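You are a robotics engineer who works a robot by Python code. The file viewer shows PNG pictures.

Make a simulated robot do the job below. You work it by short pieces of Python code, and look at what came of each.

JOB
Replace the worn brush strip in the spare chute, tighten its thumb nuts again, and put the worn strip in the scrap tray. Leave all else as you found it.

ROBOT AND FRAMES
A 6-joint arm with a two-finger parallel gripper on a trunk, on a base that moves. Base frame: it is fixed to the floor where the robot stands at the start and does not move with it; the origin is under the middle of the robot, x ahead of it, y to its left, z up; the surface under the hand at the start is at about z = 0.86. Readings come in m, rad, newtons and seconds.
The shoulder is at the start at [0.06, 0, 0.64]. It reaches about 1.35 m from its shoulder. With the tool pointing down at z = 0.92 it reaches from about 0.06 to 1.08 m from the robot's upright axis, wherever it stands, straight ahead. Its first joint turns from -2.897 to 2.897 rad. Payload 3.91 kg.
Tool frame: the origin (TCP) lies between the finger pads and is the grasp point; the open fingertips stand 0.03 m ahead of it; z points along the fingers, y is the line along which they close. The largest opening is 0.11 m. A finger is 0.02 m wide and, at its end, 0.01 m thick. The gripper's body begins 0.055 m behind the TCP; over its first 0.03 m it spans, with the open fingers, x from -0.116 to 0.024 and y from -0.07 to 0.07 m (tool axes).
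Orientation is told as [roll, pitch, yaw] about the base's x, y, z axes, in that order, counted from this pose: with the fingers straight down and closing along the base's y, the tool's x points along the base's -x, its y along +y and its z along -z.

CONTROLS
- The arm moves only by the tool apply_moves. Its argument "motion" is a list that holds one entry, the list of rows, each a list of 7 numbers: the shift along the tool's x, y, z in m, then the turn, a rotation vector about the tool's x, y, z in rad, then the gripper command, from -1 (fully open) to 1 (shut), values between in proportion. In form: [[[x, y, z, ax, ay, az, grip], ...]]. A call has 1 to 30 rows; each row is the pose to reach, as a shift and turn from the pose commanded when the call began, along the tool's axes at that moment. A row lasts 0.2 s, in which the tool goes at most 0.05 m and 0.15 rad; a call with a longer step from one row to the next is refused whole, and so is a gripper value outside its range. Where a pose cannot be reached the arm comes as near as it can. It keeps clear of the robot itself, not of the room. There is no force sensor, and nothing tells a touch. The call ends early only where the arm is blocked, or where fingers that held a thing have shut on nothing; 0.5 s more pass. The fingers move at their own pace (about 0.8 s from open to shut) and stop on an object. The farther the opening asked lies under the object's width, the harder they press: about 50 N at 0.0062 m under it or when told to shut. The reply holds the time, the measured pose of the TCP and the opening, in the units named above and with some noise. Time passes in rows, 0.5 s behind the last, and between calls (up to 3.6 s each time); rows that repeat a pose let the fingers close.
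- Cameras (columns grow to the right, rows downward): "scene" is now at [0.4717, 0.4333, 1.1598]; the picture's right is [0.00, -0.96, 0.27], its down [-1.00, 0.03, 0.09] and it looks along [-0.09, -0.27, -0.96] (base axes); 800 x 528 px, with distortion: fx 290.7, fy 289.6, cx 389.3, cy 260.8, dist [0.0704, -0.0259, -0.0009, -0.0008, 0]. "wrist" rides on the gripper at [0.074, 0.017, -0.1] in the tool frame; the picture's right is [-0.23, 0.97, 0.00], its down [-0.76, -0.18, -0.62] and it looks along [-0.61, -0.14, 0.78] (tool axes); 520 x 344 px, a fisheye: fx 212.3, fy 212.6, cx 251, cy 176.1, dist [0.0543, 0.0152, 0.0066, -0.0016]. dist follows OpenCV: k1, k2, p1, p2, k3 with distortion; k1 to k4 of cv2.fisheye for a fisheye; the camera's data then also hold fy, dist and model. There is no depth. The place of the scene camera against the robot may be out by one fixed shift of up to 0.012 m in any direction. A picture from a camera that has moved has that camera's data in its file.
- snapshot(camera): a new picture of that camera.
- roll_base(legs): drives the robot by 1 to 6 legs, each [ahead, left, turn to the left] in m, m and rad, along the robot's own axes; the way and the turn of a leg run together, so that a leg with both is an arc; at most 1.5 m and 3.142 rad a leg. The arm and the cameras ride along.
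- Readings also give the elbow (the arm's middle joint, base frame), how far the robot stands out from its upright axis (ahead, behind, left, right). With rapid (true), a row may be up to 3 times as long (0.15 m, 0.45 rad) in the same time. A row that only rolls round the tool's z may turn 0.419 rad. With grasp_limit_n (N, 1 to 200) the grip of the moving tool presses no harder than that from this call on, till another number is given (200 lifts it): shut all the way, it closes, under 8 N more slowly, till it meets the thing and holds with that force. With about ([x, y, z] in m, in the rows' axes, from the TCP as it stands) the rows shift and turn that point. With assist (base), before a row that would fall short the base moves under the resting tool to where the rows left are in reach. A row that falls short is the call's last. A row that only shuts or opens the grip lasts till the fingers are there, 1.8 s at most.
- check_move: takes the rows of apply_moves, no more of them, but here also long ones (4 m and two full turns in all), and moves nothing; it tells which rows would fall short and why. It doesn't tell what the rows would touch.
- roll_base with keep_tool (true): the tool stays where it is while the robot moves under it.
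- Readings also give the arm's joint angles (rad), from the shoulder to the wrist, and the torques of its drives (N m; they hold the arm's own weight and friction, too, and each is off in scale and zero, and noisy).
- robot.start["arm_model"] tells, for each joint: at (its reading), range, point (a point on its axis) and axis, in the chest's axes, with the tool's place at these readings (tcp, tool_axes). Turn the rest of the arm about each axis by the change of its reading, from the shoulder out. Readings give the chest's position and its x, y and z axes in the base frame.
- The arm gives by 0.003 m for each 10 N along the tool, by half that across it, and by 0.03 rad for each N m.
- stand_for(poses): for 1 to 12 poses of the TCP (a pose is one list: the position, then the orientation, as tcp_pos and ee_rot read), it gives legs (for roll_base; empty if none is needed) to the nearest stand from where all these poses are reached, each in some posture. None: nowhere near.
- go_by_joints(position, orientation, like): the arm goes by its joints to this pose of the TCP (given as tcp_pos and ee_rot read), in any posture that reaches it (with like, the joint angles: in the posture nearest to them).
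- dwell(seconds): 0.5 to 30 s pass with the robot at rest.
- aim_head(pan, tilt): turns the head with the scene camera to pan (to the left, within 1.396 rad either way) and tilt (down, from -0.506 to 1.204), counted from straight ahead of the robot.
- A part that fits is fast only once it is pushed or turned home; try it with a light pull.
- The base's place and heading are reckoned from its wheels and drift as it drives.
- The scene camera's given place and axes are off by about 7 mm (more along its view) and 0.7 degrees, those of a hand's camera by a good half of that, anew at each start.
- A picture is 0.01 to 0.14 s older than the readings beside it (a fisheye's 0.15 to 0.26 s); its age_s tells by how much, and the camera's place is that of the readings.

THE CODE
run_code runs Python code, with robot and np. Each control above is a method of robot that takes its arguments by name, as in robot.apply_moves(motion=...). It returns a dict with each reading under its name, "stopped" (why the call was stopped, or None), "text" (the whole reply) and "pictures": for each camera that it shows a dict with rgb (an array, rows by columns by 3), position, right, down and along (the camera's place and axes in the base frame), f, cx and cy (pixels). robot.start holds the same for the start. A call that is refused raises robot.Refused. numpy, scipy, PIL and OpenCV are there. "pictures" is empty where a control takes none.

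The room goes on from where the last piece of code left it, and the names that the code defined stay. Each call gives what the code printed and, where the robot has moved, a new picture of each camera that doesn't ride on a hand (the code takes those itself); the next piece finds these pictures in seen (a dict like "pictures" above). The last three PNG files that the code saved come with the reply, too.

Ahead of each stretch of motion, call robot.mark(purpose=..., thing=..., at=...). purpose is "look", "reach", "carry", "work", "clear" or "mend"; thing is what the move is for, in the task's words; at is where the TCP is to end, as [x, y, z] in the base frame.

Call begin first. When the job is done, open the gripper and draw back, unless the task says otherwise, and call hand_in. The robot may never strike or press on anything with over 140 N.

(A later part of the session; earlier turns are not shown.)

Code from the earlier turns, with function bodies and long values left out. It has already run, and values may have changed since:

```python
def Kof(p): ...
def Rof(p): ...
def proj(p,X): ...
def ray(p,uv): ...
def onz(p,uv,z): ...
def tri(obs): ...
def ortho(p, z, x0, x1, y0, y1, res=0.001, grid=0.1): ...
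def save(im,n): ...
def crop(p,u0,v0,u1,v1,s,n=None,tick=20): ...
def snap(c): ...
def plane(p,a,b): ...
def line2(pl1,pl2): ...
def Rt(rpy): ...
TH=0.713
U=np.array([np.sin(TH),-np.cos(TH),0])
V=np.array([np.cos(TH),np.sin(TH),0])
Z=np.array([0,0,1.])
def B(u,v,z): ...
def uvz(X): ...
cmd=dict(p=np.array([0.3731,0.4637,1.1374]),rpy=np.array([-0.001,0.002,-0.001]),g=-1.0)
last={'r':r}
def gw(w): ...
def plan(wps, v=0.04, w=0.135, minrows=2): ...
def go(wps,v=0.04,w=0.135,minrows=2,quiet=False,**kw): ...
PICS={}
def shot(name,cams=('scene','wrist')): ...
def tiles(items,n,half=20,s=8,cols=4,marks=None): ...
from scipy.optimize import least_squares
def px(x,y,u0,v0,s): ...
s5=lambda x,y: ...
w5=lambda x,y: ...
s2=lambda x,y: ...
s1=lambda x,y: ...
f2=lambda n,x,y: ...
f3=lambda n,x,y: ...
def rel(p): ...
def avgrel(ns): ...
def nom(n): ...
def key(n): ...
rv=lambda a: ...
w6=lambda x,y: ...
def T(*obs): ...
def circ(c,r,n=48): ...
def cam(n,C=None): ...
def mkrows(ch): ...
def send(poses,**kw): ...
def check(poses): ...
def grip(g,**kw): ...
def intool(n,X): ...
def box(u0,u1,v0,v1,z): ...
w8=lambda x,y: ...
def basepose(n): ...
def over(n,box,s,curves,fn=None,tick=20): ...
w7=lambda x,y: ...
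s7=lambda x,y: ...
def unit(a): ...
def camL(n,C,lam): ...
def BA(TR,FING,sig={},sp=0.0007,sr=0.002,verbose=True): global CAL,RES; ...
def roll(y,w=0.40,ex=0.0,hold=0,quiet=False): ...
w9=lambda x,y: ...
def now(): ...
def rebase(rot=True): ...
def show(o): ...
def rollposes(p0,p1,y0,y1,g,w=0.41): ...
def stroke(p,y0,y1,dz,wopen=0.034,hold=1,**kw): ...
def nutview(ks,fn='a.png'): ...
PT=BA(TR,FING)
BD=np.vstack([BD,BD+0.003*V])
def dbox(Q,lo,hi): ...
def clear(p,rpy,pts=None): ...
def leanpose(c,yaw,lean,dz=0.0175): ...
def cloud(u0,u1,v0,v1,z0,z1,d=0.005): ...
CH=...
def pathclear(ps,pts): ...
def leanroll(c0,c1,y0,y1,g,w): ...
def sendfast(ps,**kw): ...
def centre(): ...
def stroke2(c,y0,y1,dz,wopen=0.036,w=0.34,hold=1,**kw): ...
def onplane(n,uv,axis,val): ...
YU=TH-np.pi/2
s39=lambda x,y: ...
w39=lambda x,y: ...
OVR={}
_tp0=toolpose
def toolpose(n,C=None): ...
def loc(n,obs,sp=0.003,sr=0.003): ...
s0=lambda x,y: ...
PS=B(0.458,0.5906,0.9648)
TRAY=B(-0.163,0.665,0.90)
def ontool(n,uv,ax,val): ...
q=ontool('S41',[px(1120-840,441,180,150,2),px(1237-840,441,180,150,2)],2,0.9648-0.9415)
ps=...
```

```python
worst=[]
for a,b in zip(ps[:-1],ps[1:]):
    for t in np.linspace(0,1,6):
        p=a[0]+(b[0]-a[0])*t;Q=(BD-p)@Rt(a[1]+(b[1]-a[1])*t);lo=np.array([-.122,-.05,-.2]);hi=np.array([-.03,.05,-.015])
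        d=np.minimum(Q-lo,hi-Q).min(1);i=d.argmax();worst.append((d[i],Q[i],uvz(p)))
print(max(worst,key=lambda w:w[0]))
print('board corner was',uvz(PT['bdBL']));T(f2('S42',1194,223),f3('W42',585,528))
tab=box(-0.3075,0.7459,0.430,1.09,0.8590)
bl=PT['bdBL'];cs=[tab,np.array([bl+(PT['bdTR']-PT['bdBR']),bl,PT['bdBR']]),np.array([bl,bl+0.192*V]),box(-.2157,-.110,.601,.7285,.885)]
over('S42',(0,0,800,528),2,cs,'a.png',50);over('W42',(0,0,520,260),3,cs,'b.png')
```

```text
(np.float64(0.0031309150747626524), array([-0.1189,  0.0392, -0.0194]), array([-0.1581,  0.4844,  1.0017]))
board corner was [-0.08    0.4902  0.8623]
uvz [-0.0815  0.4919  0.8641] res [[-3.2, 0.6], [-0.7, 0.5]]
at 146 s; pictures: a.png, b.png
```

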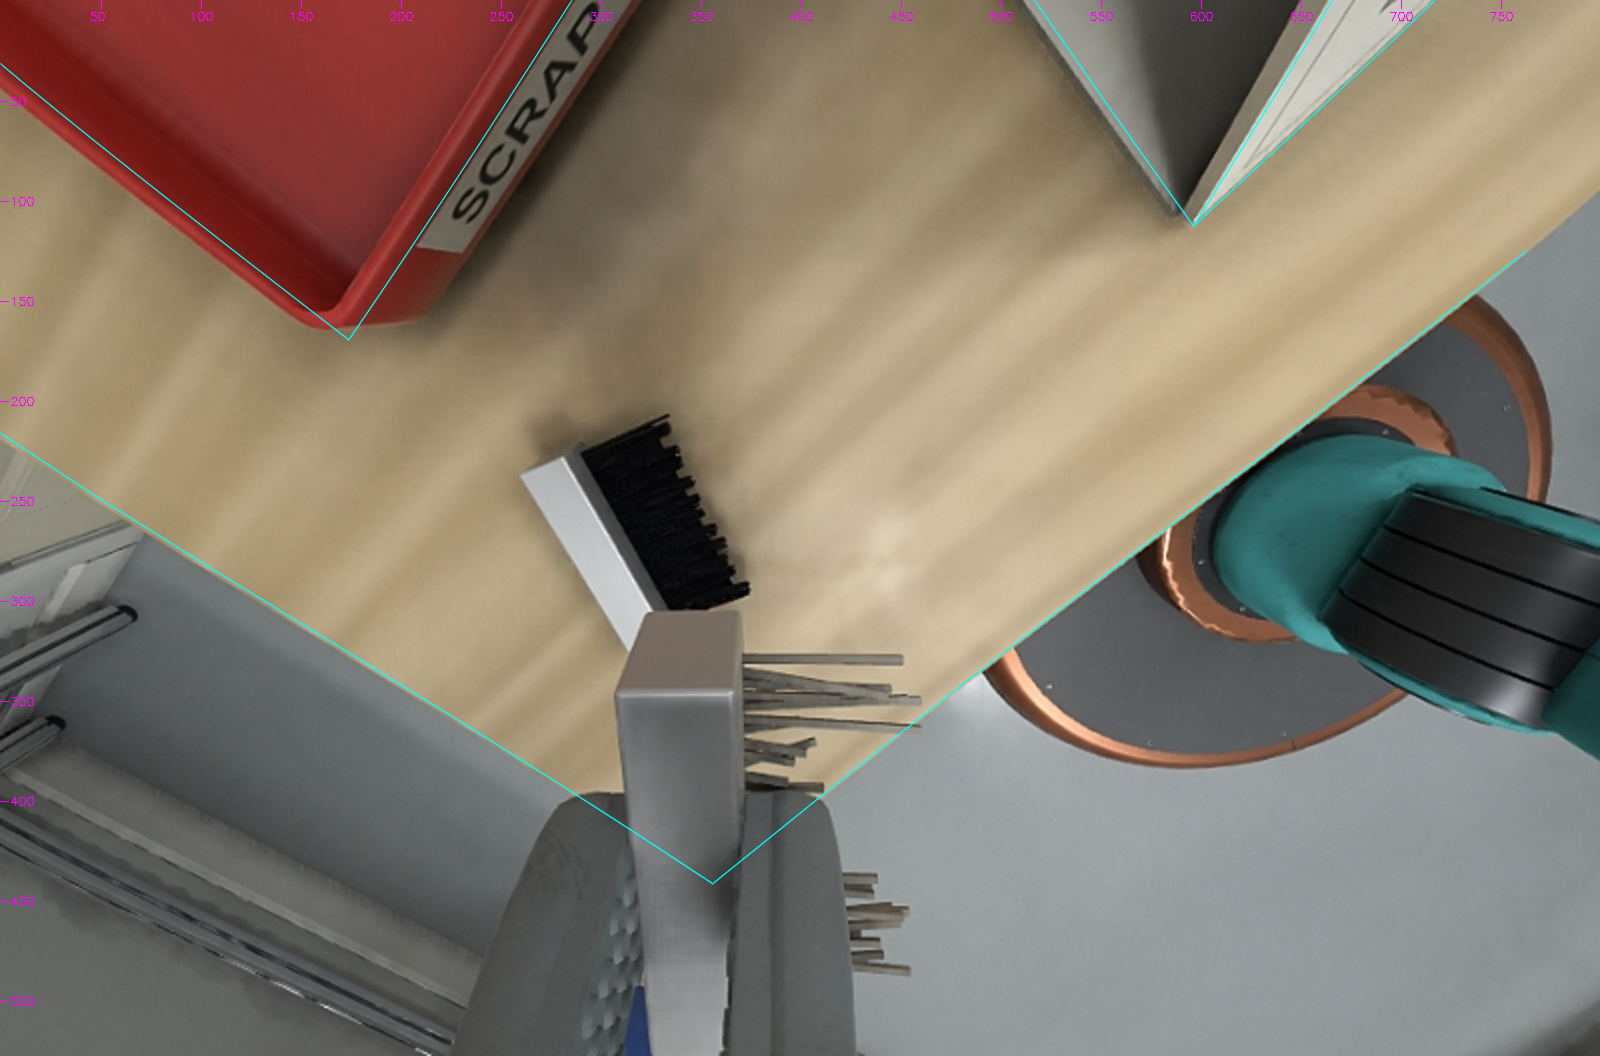

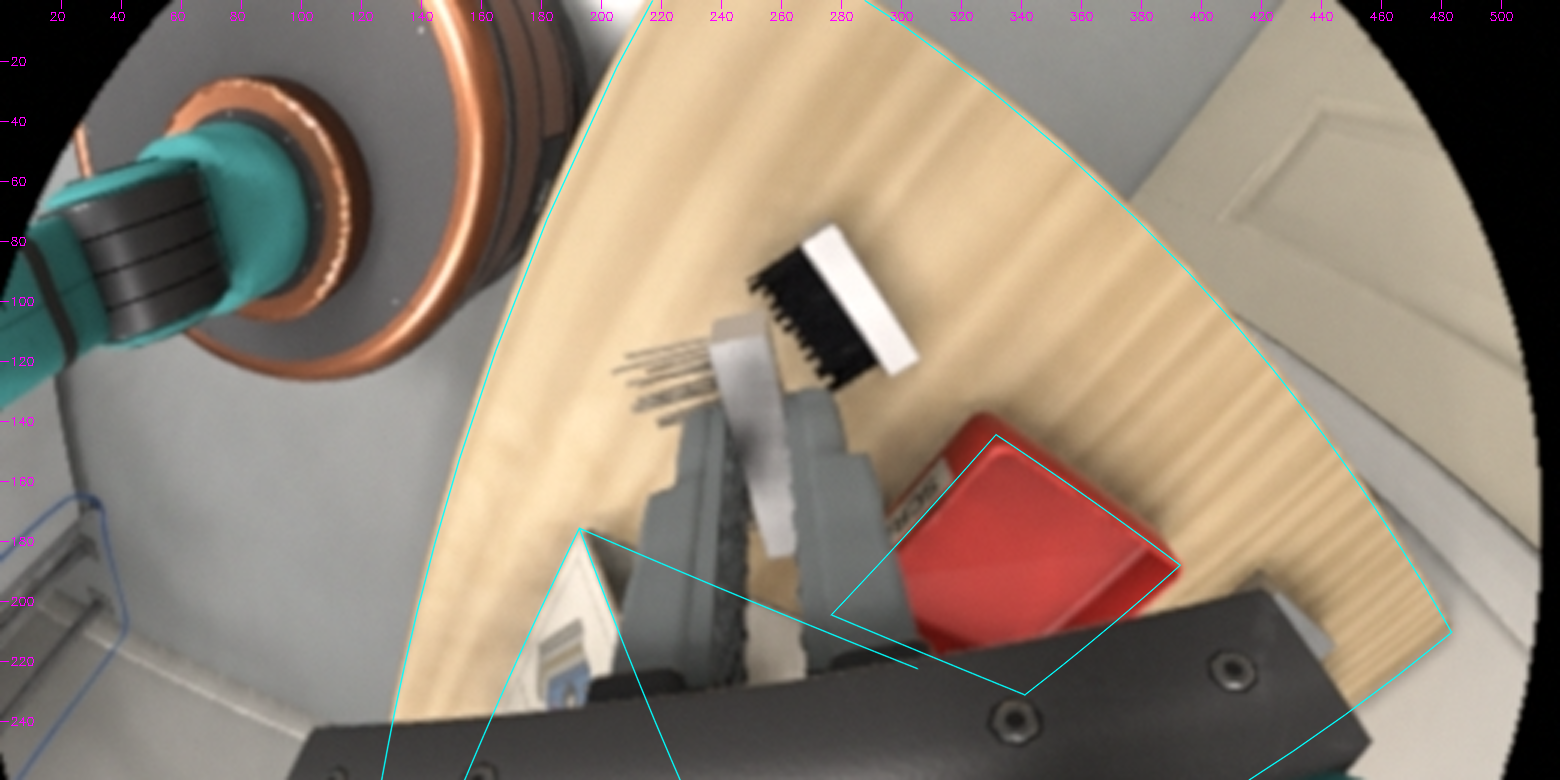

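```python
def safe(ps,pts=(),m=0.008):
    for c in (BD,)+tuple(pts):
        d=pathclear(ps,c);print(d);assert min(d.values())>m
    return ps
print(uvz(onplane('S42',[f2('S42',520,476)[1],f2('S42',565,456)[1],f2('S42',632,649)[1]],Z,0.8755)))
print(uvz(onplane('W42',[f3('',920,358)[1],f3('',891,377)[1],f3('',833,223)[1],f3('',800,243)[1]],Z,0.8755)))
PT_=B(-0.178,0.665,0.9015)
robot.mark(purpose='carry',thing='worn brush strip',at=PT_.tolist())
ps=safe(plan([(B(-0.203,0.57,0.975),0.45,None),(B(-0.183,0.65,0.955),TH,None),(PT_+0.025*Z,TH,None),(PT_+0.006*Z,TH,None)]))
show(send(ps));shot('43');rebase(rot=False)
go([(PT_,TH,None)],v=0.006);shot('44')
crop(PICS['S44'],0,0,800,528,1,'a.png',50);crop(PICS['W44'],0,0,520,260,3,'b.png')
```

```text
[[-0.2215  0.5629  0.8755]
 [-0.2104  0.5584  0.8755]
 [-0.2411  0.5146  0.8755]]
[[-0.2215  0.5633  0.8755]
 [-0.2102  0.5589  0.8755]
 [-0.2439  0.5122  0.8755]
 [-0.2331  0.5069  0.8755]]
{'rail': 0.0439, 'body': 0.0345, 'head': 0.0055, 'cam': 0.093, 'wrist': 0.0368}
Traceback (most recent call last):
  File "code46", line 10, in <module>
    ps=safe(plan([(B(-0.203,0.57,0.975),0.45,None),(B(-0.183,0.65,0.955),TH,None),(PT_+0.025*Z,TH,None),(PT_+0.006*Z,TH,None)]))
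  File "code46", line 4, in safe
    d=pathclear(ps,c);print(d);assert min(d.values())>m
                                      ^^^^^^^^^^^^^^^^^
AssertionError
at 146 s; pictures: none, as the robot has not moved
```

```python
print(clear(cmd['p'],cmd['rpy']))
ps=safe(plan([(B(-0.213,0.535,0.98),0.45,None),(B(-0.205,0.60,0.965),TH,None),(B(-0.185,0.655,0.95),TH,None),(PT_+0.025*Z,TH,None),(PT_+0.006*Z,TH,None)]))
show(send(ps));shot('43');rebase(rot=False)
go([(PT_,TH,None)],v=0.006);shot('44')
crop(PICS['W44'],0,0,520,260,3,'b.png')
```

```text
{'rail': np.float64(0.11490250413316261), 'body': np.float64(0.11581704081027117), 'head': np.float64(0.009053866716655638), 'cam': np.float64(0.20591655731030528), 'wrist': np.float64(0.11671617504693245)}
{'rail': 0.0487, 'body': 0.0364, 'head': 0.0083, 'cam': 0.093, 'wrist': 0.0368}
t 149.0 uvz [-0.1792  0.665   0.9059] rot [-0.    -0.001  0.709] err_mm [-1.2  0.  -1.6] dyaw -0.004 w 0.011 tq [-1.57, -23.48, 1.69, -14.9, -0.46, -0.42, -0.1]
rebase [-1.2  0.  -1.6] [-0.0004 -0.001  -0.0038]
t 149.9 uvz [-0.1776  0.6644  0.9024] rot [-0.     0.001  0.718] err_mm [ 0.4 -0.6  0.9] dyaw 0.005 w 0.011 tq [-0.83, -22.29, 1.75, -14.98, -0.4, -0.44, -0.14]
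at 150 s; pictures: scene, b.png
```

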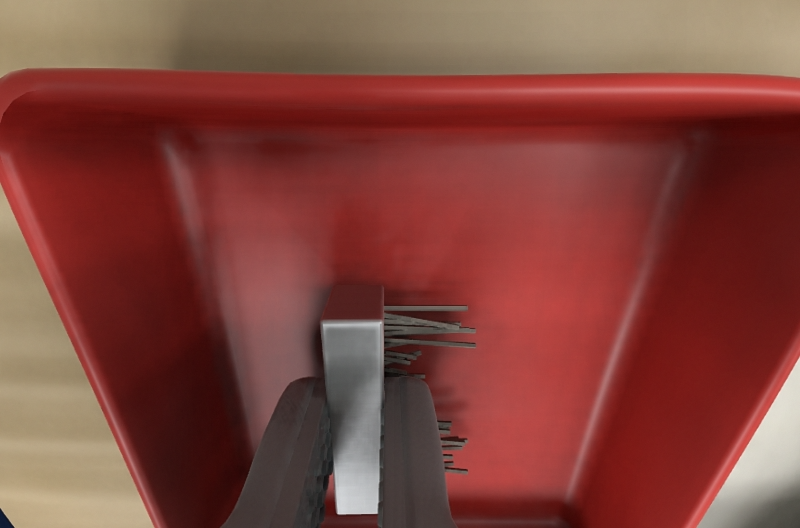

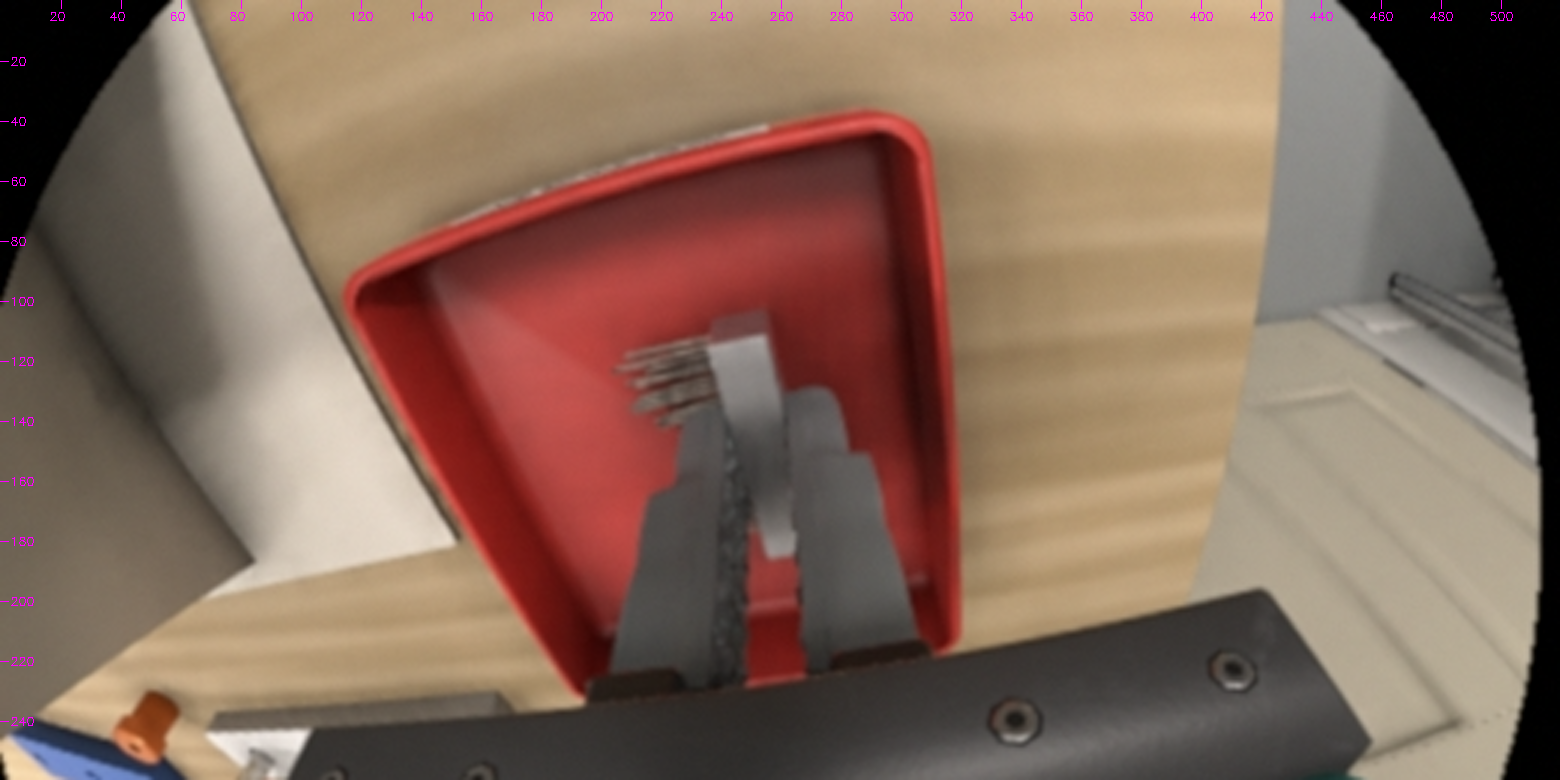

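```python
robot.mark(purpose='clear',thing='worn brush strip',at=(PT_+0.04*Z).tolist())
grip(gw(0.026));shot('45')
PN=B(-0.2272,0.5352,0.8988);YN=0.32
robot.mark(purpose='reach',thing='new brush strip',at=PN.tolist())
ps=safe(plan([(PT_+0.025*Z,None,None),(B(-0.19,0.635,0.95),0.68,None),(B(-0.22,0.555,0.945),0.42,None),(PN+0.025*Z,YN,None),(PN+0.015*Z,YN,None)],v=0.03))
show(send(ps+[ps[-1]]));shot('46')
def stripbox(c,yaw,z=0):
    R=Rt([0,0,yaw]);return np.array([c+R@np.array([a*.028,b*.006,0.0233+z]) for a,b in((1,1),(1,-1),(-1,-1),(-1,1),(1,1))])
cs=[stripbox(PN,YN)]
over('S46',(230,200,530,528),3,cs,'a.png');over('W46',(160,40,340,220),5,cs,'b.png');crop(PICS['W45'],100,20,340,240,3,'c.png')
```

```text
t 150.5 uvz [-0.1776  0.6648  0.9017] rot [-0.001  0.002  0.718] err_mm [ 0.4 -0.2  0.2] dyaw 0.005 w 0.0259 tq [-1.68, -23.84, 1.88, -15.24, -0.34, -0.38, -0.11]
{'rail': 0.0468, 'body': 0.0358, 'head': 0.0532, 'cam': 0.0932, 'wrist': 0.0368}
t 152.8 uvz [-0.2264  0.5341  0.9151] rot [-0.004  0.005  0.319] err_mm [ 0.8 -1.1  1.3] dyaw -0.001 w 0.0259 tq [-1.01, -16.28, 1.61, -14.76, -0.32, -0.43, -0.09]
at 153 s; pictures: scene, a.png, b.png, c.png
```

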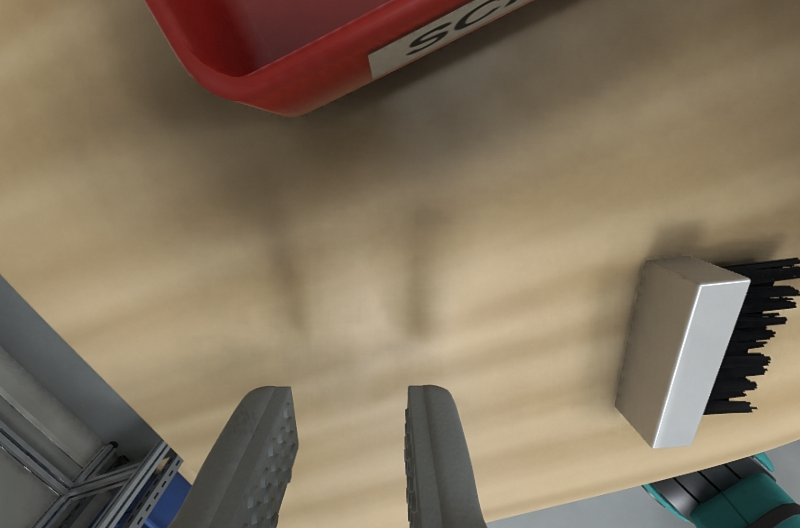

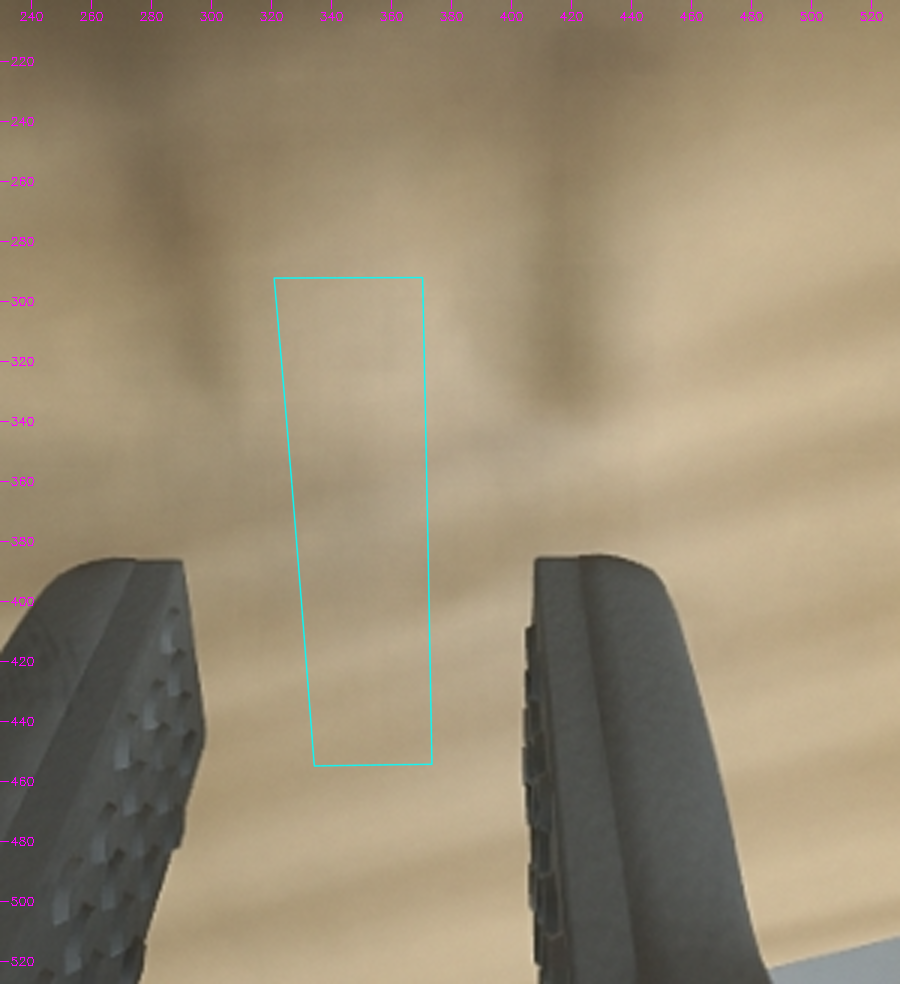

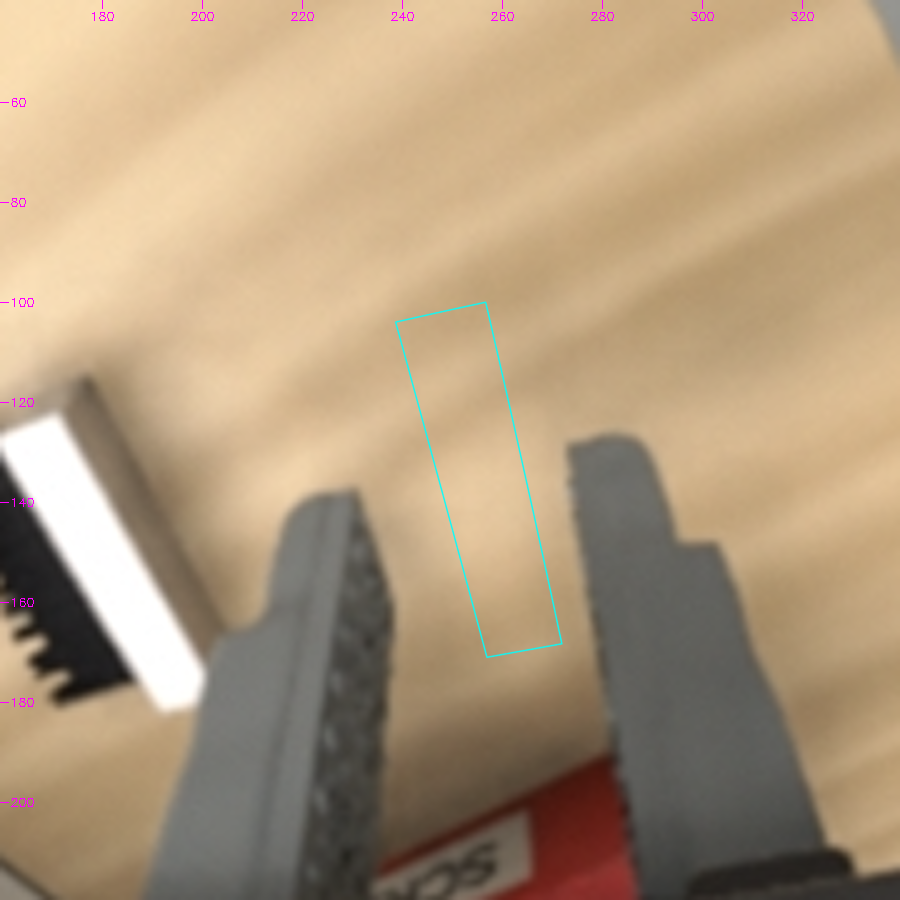

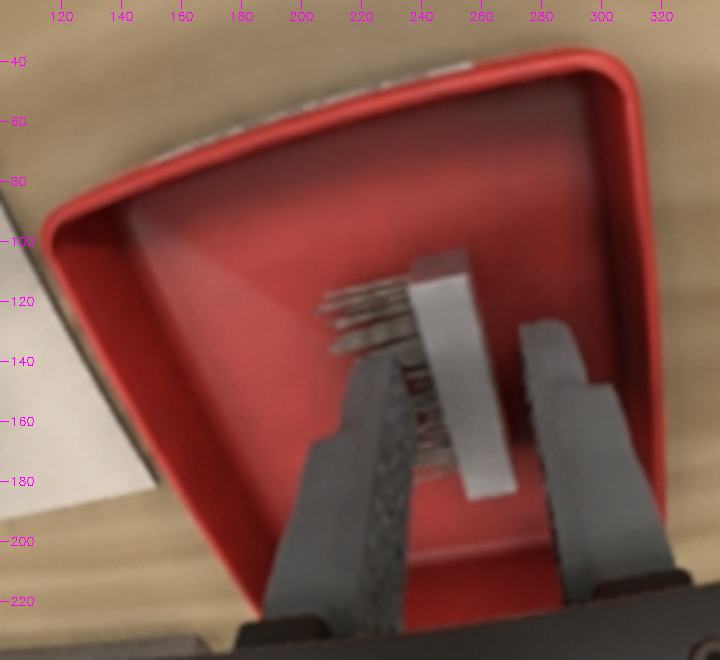

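```python
shot('47')
q=onplane('S47',[(699.5,285),(750,279),(692,446),(654,447.5)],Z,0.8755);print(uvz(q),uvz(q.mean(0)))
q2=onplane('W47',[px(58,413,160,40,5),px(162,713,160,40,5)],Z,0.8755);print(uvz(q2))
cs=[tab,np.array([bl+(PT['bdTR']-PT['bdBR']),bl,PT['bdBR']]),box(-.2157,-.110,.601,.7285,.889),stripbox(PN,YN),np.vstack([q,q[:1]])]
over('S47',(0,0,800,528),2,cs,'a.png',50);over('W47',(0,0,520,260),3,cs,'b.png');crop(PICS['S47'],600,240,800,460,5,'c.png')
```

```text
[[-0.1388  0.531   0.8755]
 [-0.1279  0.5282  0.8755]
 [-0.1426  0.4745  0.8755]
 [-0.1532  0.4782  0.8755]] [-0.1406  0.503   0.8755]
[[-0.1864  0.4885  0.8755]
 [-0.1597  0.5368  0.8755]]
at 153 s; pictures: a.png, b.png, c.png
```

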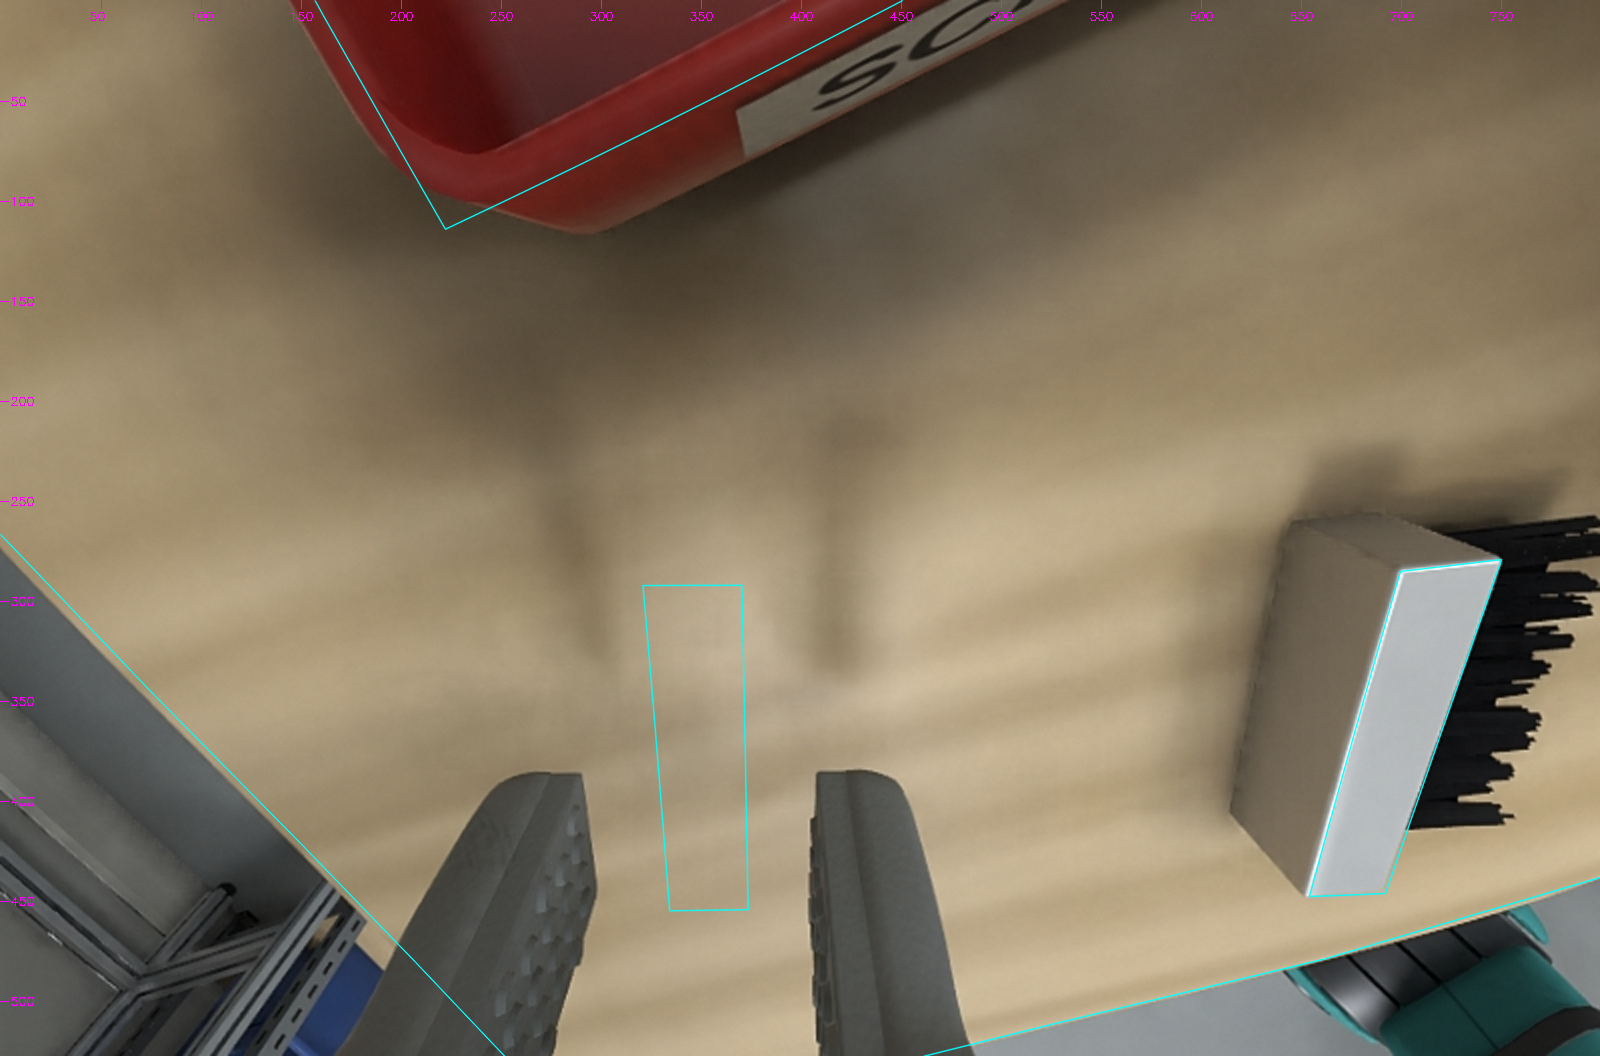

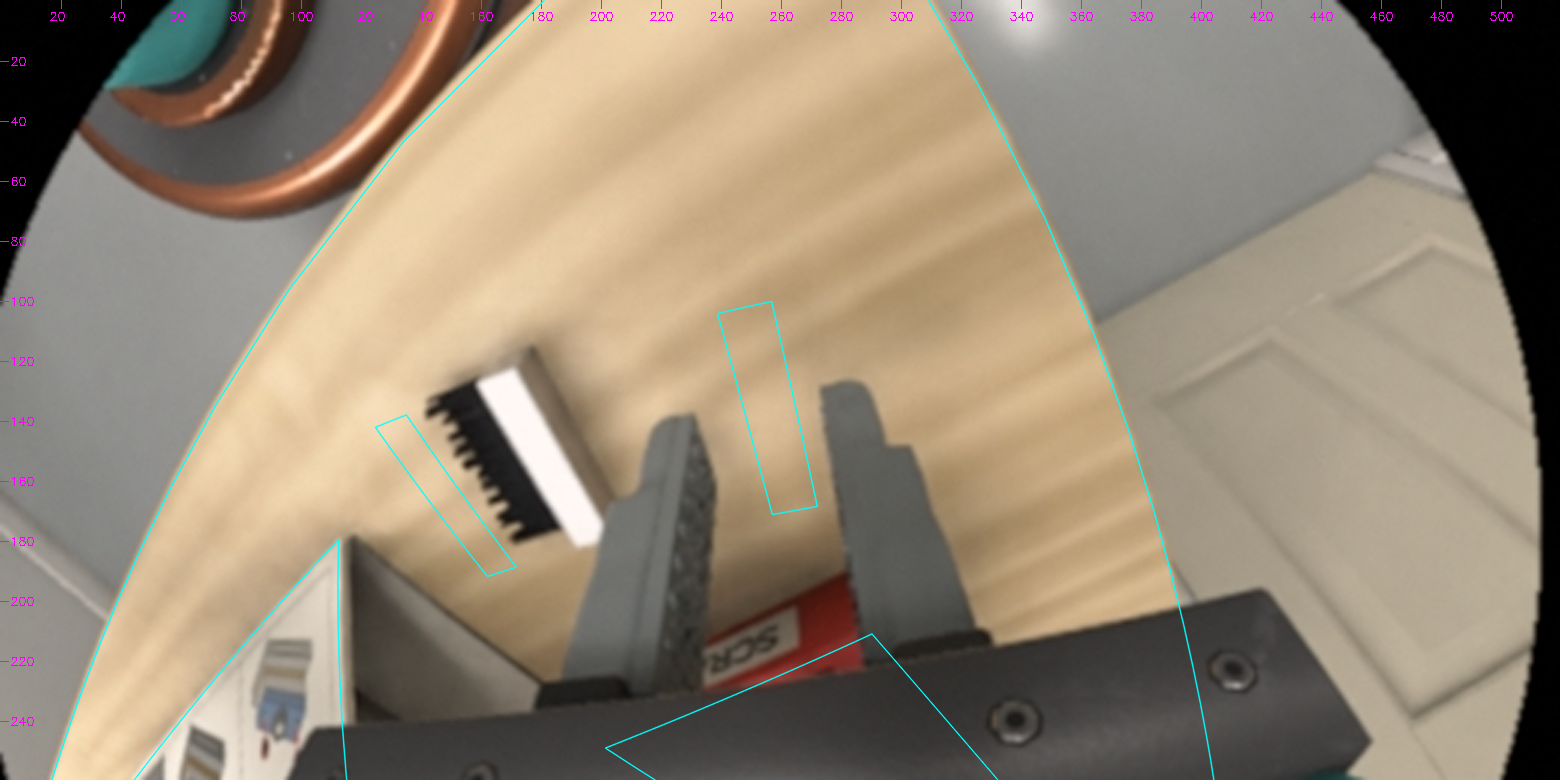

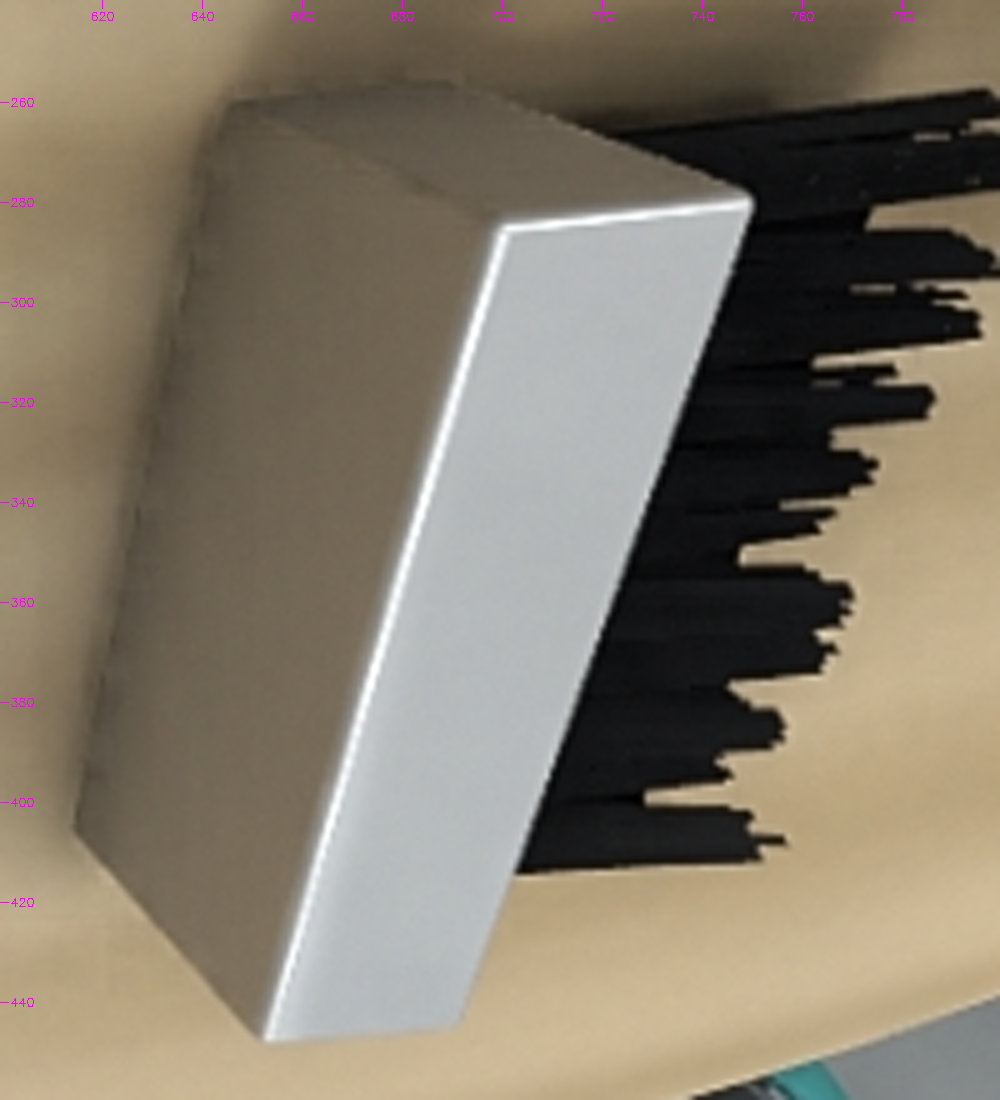

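```python
last['r']=robot.dwell(seconds=0.5);show(last['r']);shot('48')
over('S48',(0,0,800,528),2,cs,'a.png',50);over('W48',(60,90,240,230),7,cs,'b.png',10)
```

```text
t 153.3 uvz [-0.2264  0.534   0.9151] rot [-0.004  0.006  0.32 ] err_mm [ 0.8 -1.2  1.3] dyaw -0.000 w 0.0259 tq [-1.02, -15.83, 1.64, -15.5, -0.41, -0.29, -0.07]
at 153 s; pictures: scene, a.png, b.png
```

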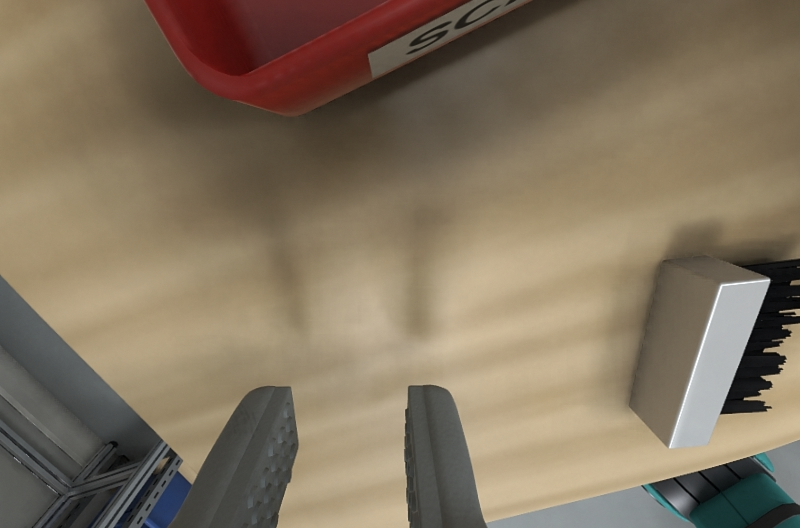

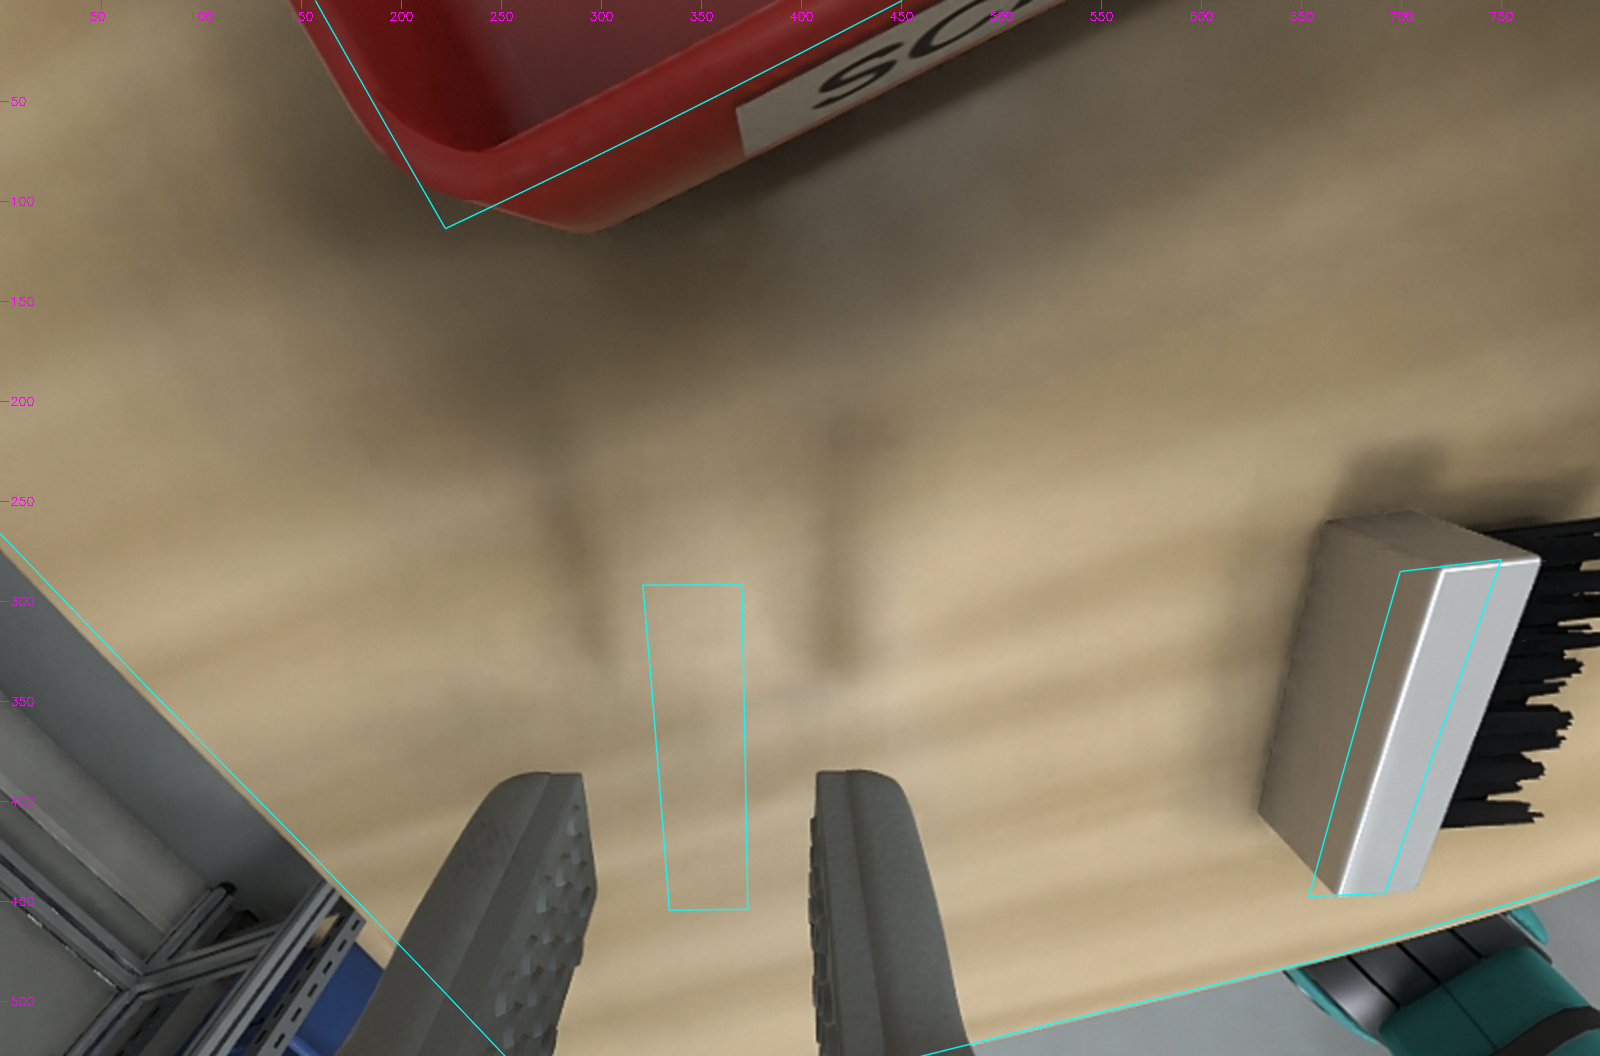

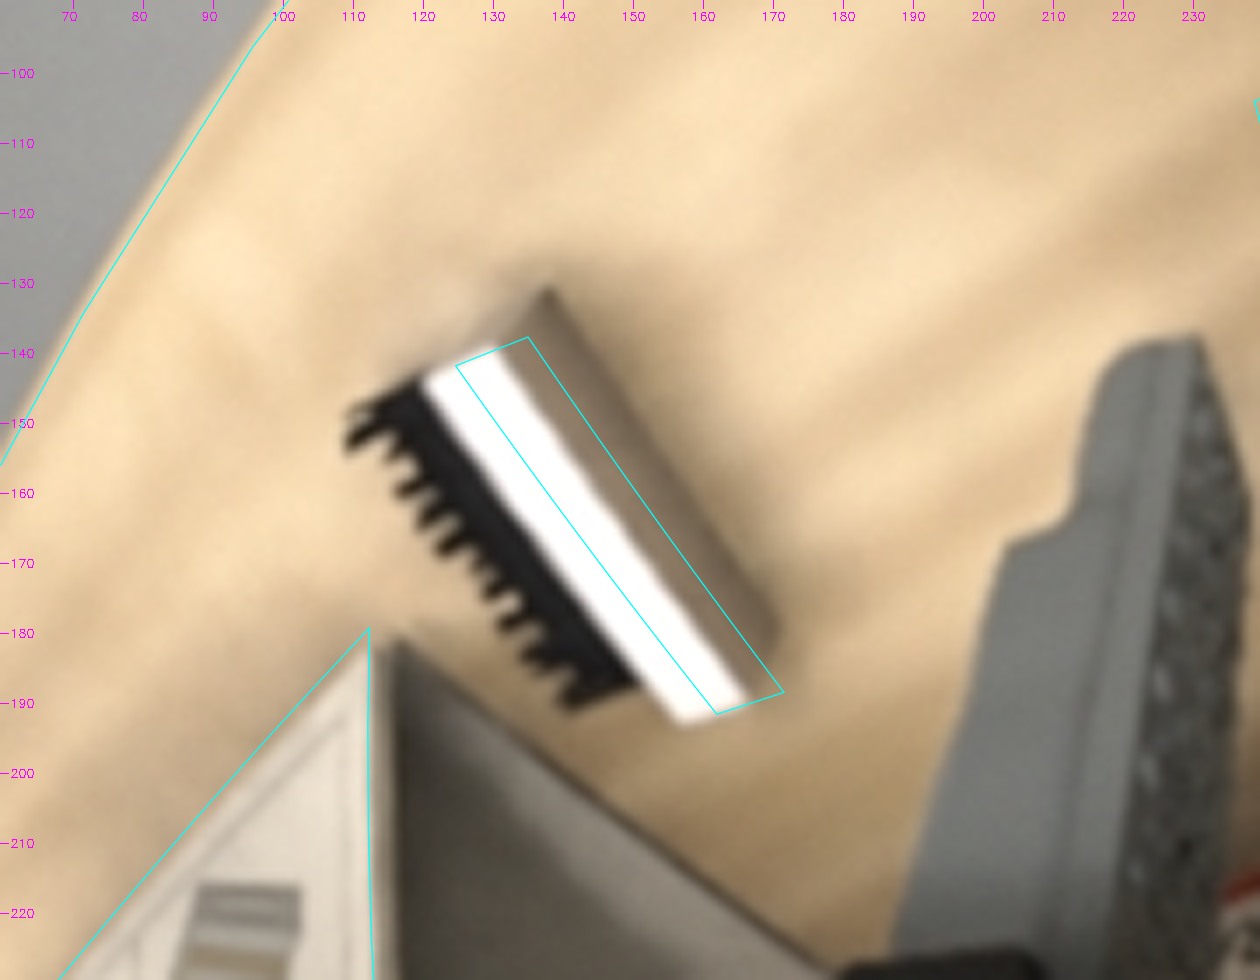

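```python
w48=lambda x,y:('W48',px(x,y,60,90,7))
for a,b in[((1441,568),(750,704)),((1542,556),(680,728)),((1416,889),(418,380)),((1337,896),(493,344))]:T(f2('S48',*a),w48(*b))
q=onplane('S48',[f2('',*a)[1] for a in((1441,568),(1542,556),(1416,889),(1337,896))],Z,0.8755)
SC=q.mean(0);d=q[0]+q[1]-q[2]-q[3];YS=np.arctan2(d[1],d[0]);print(uvz(q),uvz(SC),YS,np.degrees(YS-YU))
def gpose(top,yaw,lean,dz=0.0262):
    rpy=np.array([0,lean,yaw]);return top-0.004*Z-Rt(rpy)@np.array([0,0,dz]),rpy
for dy in(0,np.pi/2,-np.pi/2):
    for lean in(-0.25,0,0.12,0.2):
        print(round(dy,2),lean,{k:round(float(v),3) for k,v in clear(*gpose(SC,YS+dy,lean)).items()})
print('chute',{k:round(float(v),3) for k,v in clear(*gpose(B(.458,.5906,.9415),TH,0.15)).items()},{k:round(float(v),3) for k,v in clear(*gpose(B(.458,.5906,.9415),TH,0.15),CH).items()})
```

```text
uvz [-0.134   0.5296  0.8757] res [[2.5, 0.1], [0.3, -0.3]]
uvz [-0.1227  0.5265  0.8758] res [[4.4, 0.2], [0.4, -0.6]]
uvz [-0.1373  0.4725  0.8753] res [[2.1, 0.7], [0.4, -0.4]]
uvz [-0.1489  0.476   0.8753] res [[0.7, 0.2], [0.1, -0.1]]
[[-0.1344  0.5296  0.8755]
 [-0.1234  0.5267  0.8755]
 [-0.1382  0.4735  0.8755]
 [-0.1492  0.4766  0.8755]] [-0.1363  0.5016  0.8755] 0.44083814814834826 74.40627454443559
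0 -0.25 {'rail': 0.047, 'body': 0.06, 'head': 0.0, 'cam': 0.141, 'wrist': 0.086}
0 0 {'rail': 0.027, 'body': 0.032, 'head': 0.0, 'cam': 0.125, 'wrist': 0.042}
0 0.12 {'rail': 0.017, 'body': 0.018, 'head': 0.0, 'cam': 0.116, 'wrist': 0.02}
0 0.2 {'rail': 0.011, 'body': 0.009, 'head': 0.0, 'cam': 0.108, 'wrist': 0.005}
1.57 -0.25 {'rail': 0.0, 'body': 0.004, 'head': 0.044, 'cam': 0.065, 'wrist': 0.041}
1.57 0 {'rail': 0.014, 'body': 0.007, 'head': 0.07, 'cam': 0.069, 'wrist': 0.042}
1.57 0.12 {'rail': 0.026, 'body': 0.017, 'head': 0.08, 'cam': 0.069, 'wrist': 0.044}
1.57 0.2 {'rail': 0.032, 'body': 0.026, 'head': 0.084, 'cam': 0.07, 'wrist': 0.047}
-1.57 -0.25 {'rail': 0.037, 'body': 0.031, 'head': 0.0, 'cam': 0.127, 'wrist': 0.049}
-1.57 0 {'rail': 0.014, 'body': 0.007, 'head': 0.0, 'cam': 0.102, 'wrist': 0.042}
-1.57 0.12 {'rail': 0.003, 'body': 0.005, 'head': 0.0, 'cam': 0.089, 'wrist': 0.041}
-1.57 0.2 {'rail': 0.0, 'body': 0.004, 'head': 0.0, 'cam': 0.081, 'wrist': 0.041}
chute {'rail': 0.056, 'body': 0.056, 'head': 0.07, 'cam': 0.101, 'wrist': 0.06} {'rail': 0.053, 'body': 0.083, 'head': 0.033, 'cam': 0.084, 'wrist': 0.148}
at 153 s; pictures: none, as the robot has not moved
```

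```python
rebase(rot=False)
L2=0.12
pg,rg=gpose(SC,YS+np.pi/2,L2)
robot.mark(purpose='reach',thing='new brush strip',at=pg.tolist())
ps=safe(plan([(B(-0.205,0.52,0.93),[0,0.06,1.15],gw(0.055)),(pg+0.028*Z-0.012*U,[0,L2,rg[2]-0.1],gw(0.074)),(pg+0.014*Z,rg,None)],v=0.03))
show(send(ps+[ps[-1]]*2));shot('49')
def sbox(top,yaw):
    R=Rt([0,0,yaw]);return [np.array([top+R@np.array([a*.028,b*.006,z]) for a,b in((1,1),(1,-1),(-1,-1),(-1,1),(1,1))]) for z in(0,0.016)]
cs=sbox(SC,YS)
over('S49',(150,250,650,528),3,cs,'a.png');over('W49',(150,70,370,210),6,cs,'b.png')
```

```text
rebase [ 0.8 -1.2  1.3] [-0.0043  0.0058 -0.    ]
{'rail': 0.0242, 'body': 0.0204, 'head': 0.0542, 'cam': 0.0762, 'wrist': 0.0511}
t 156.7 uvz [-0.1401  0.5023  0.9111] rot [0.004 0.122 2.012] err_mm [-0.8 -0.1 -0.4] dyaw 0.000 w 0.0729 tq [-1.06, -12.35, 1.9, -14.9, -0.42, -0.31, -0.11]
at 157 s; pictures: scene, a.png, b.png
```

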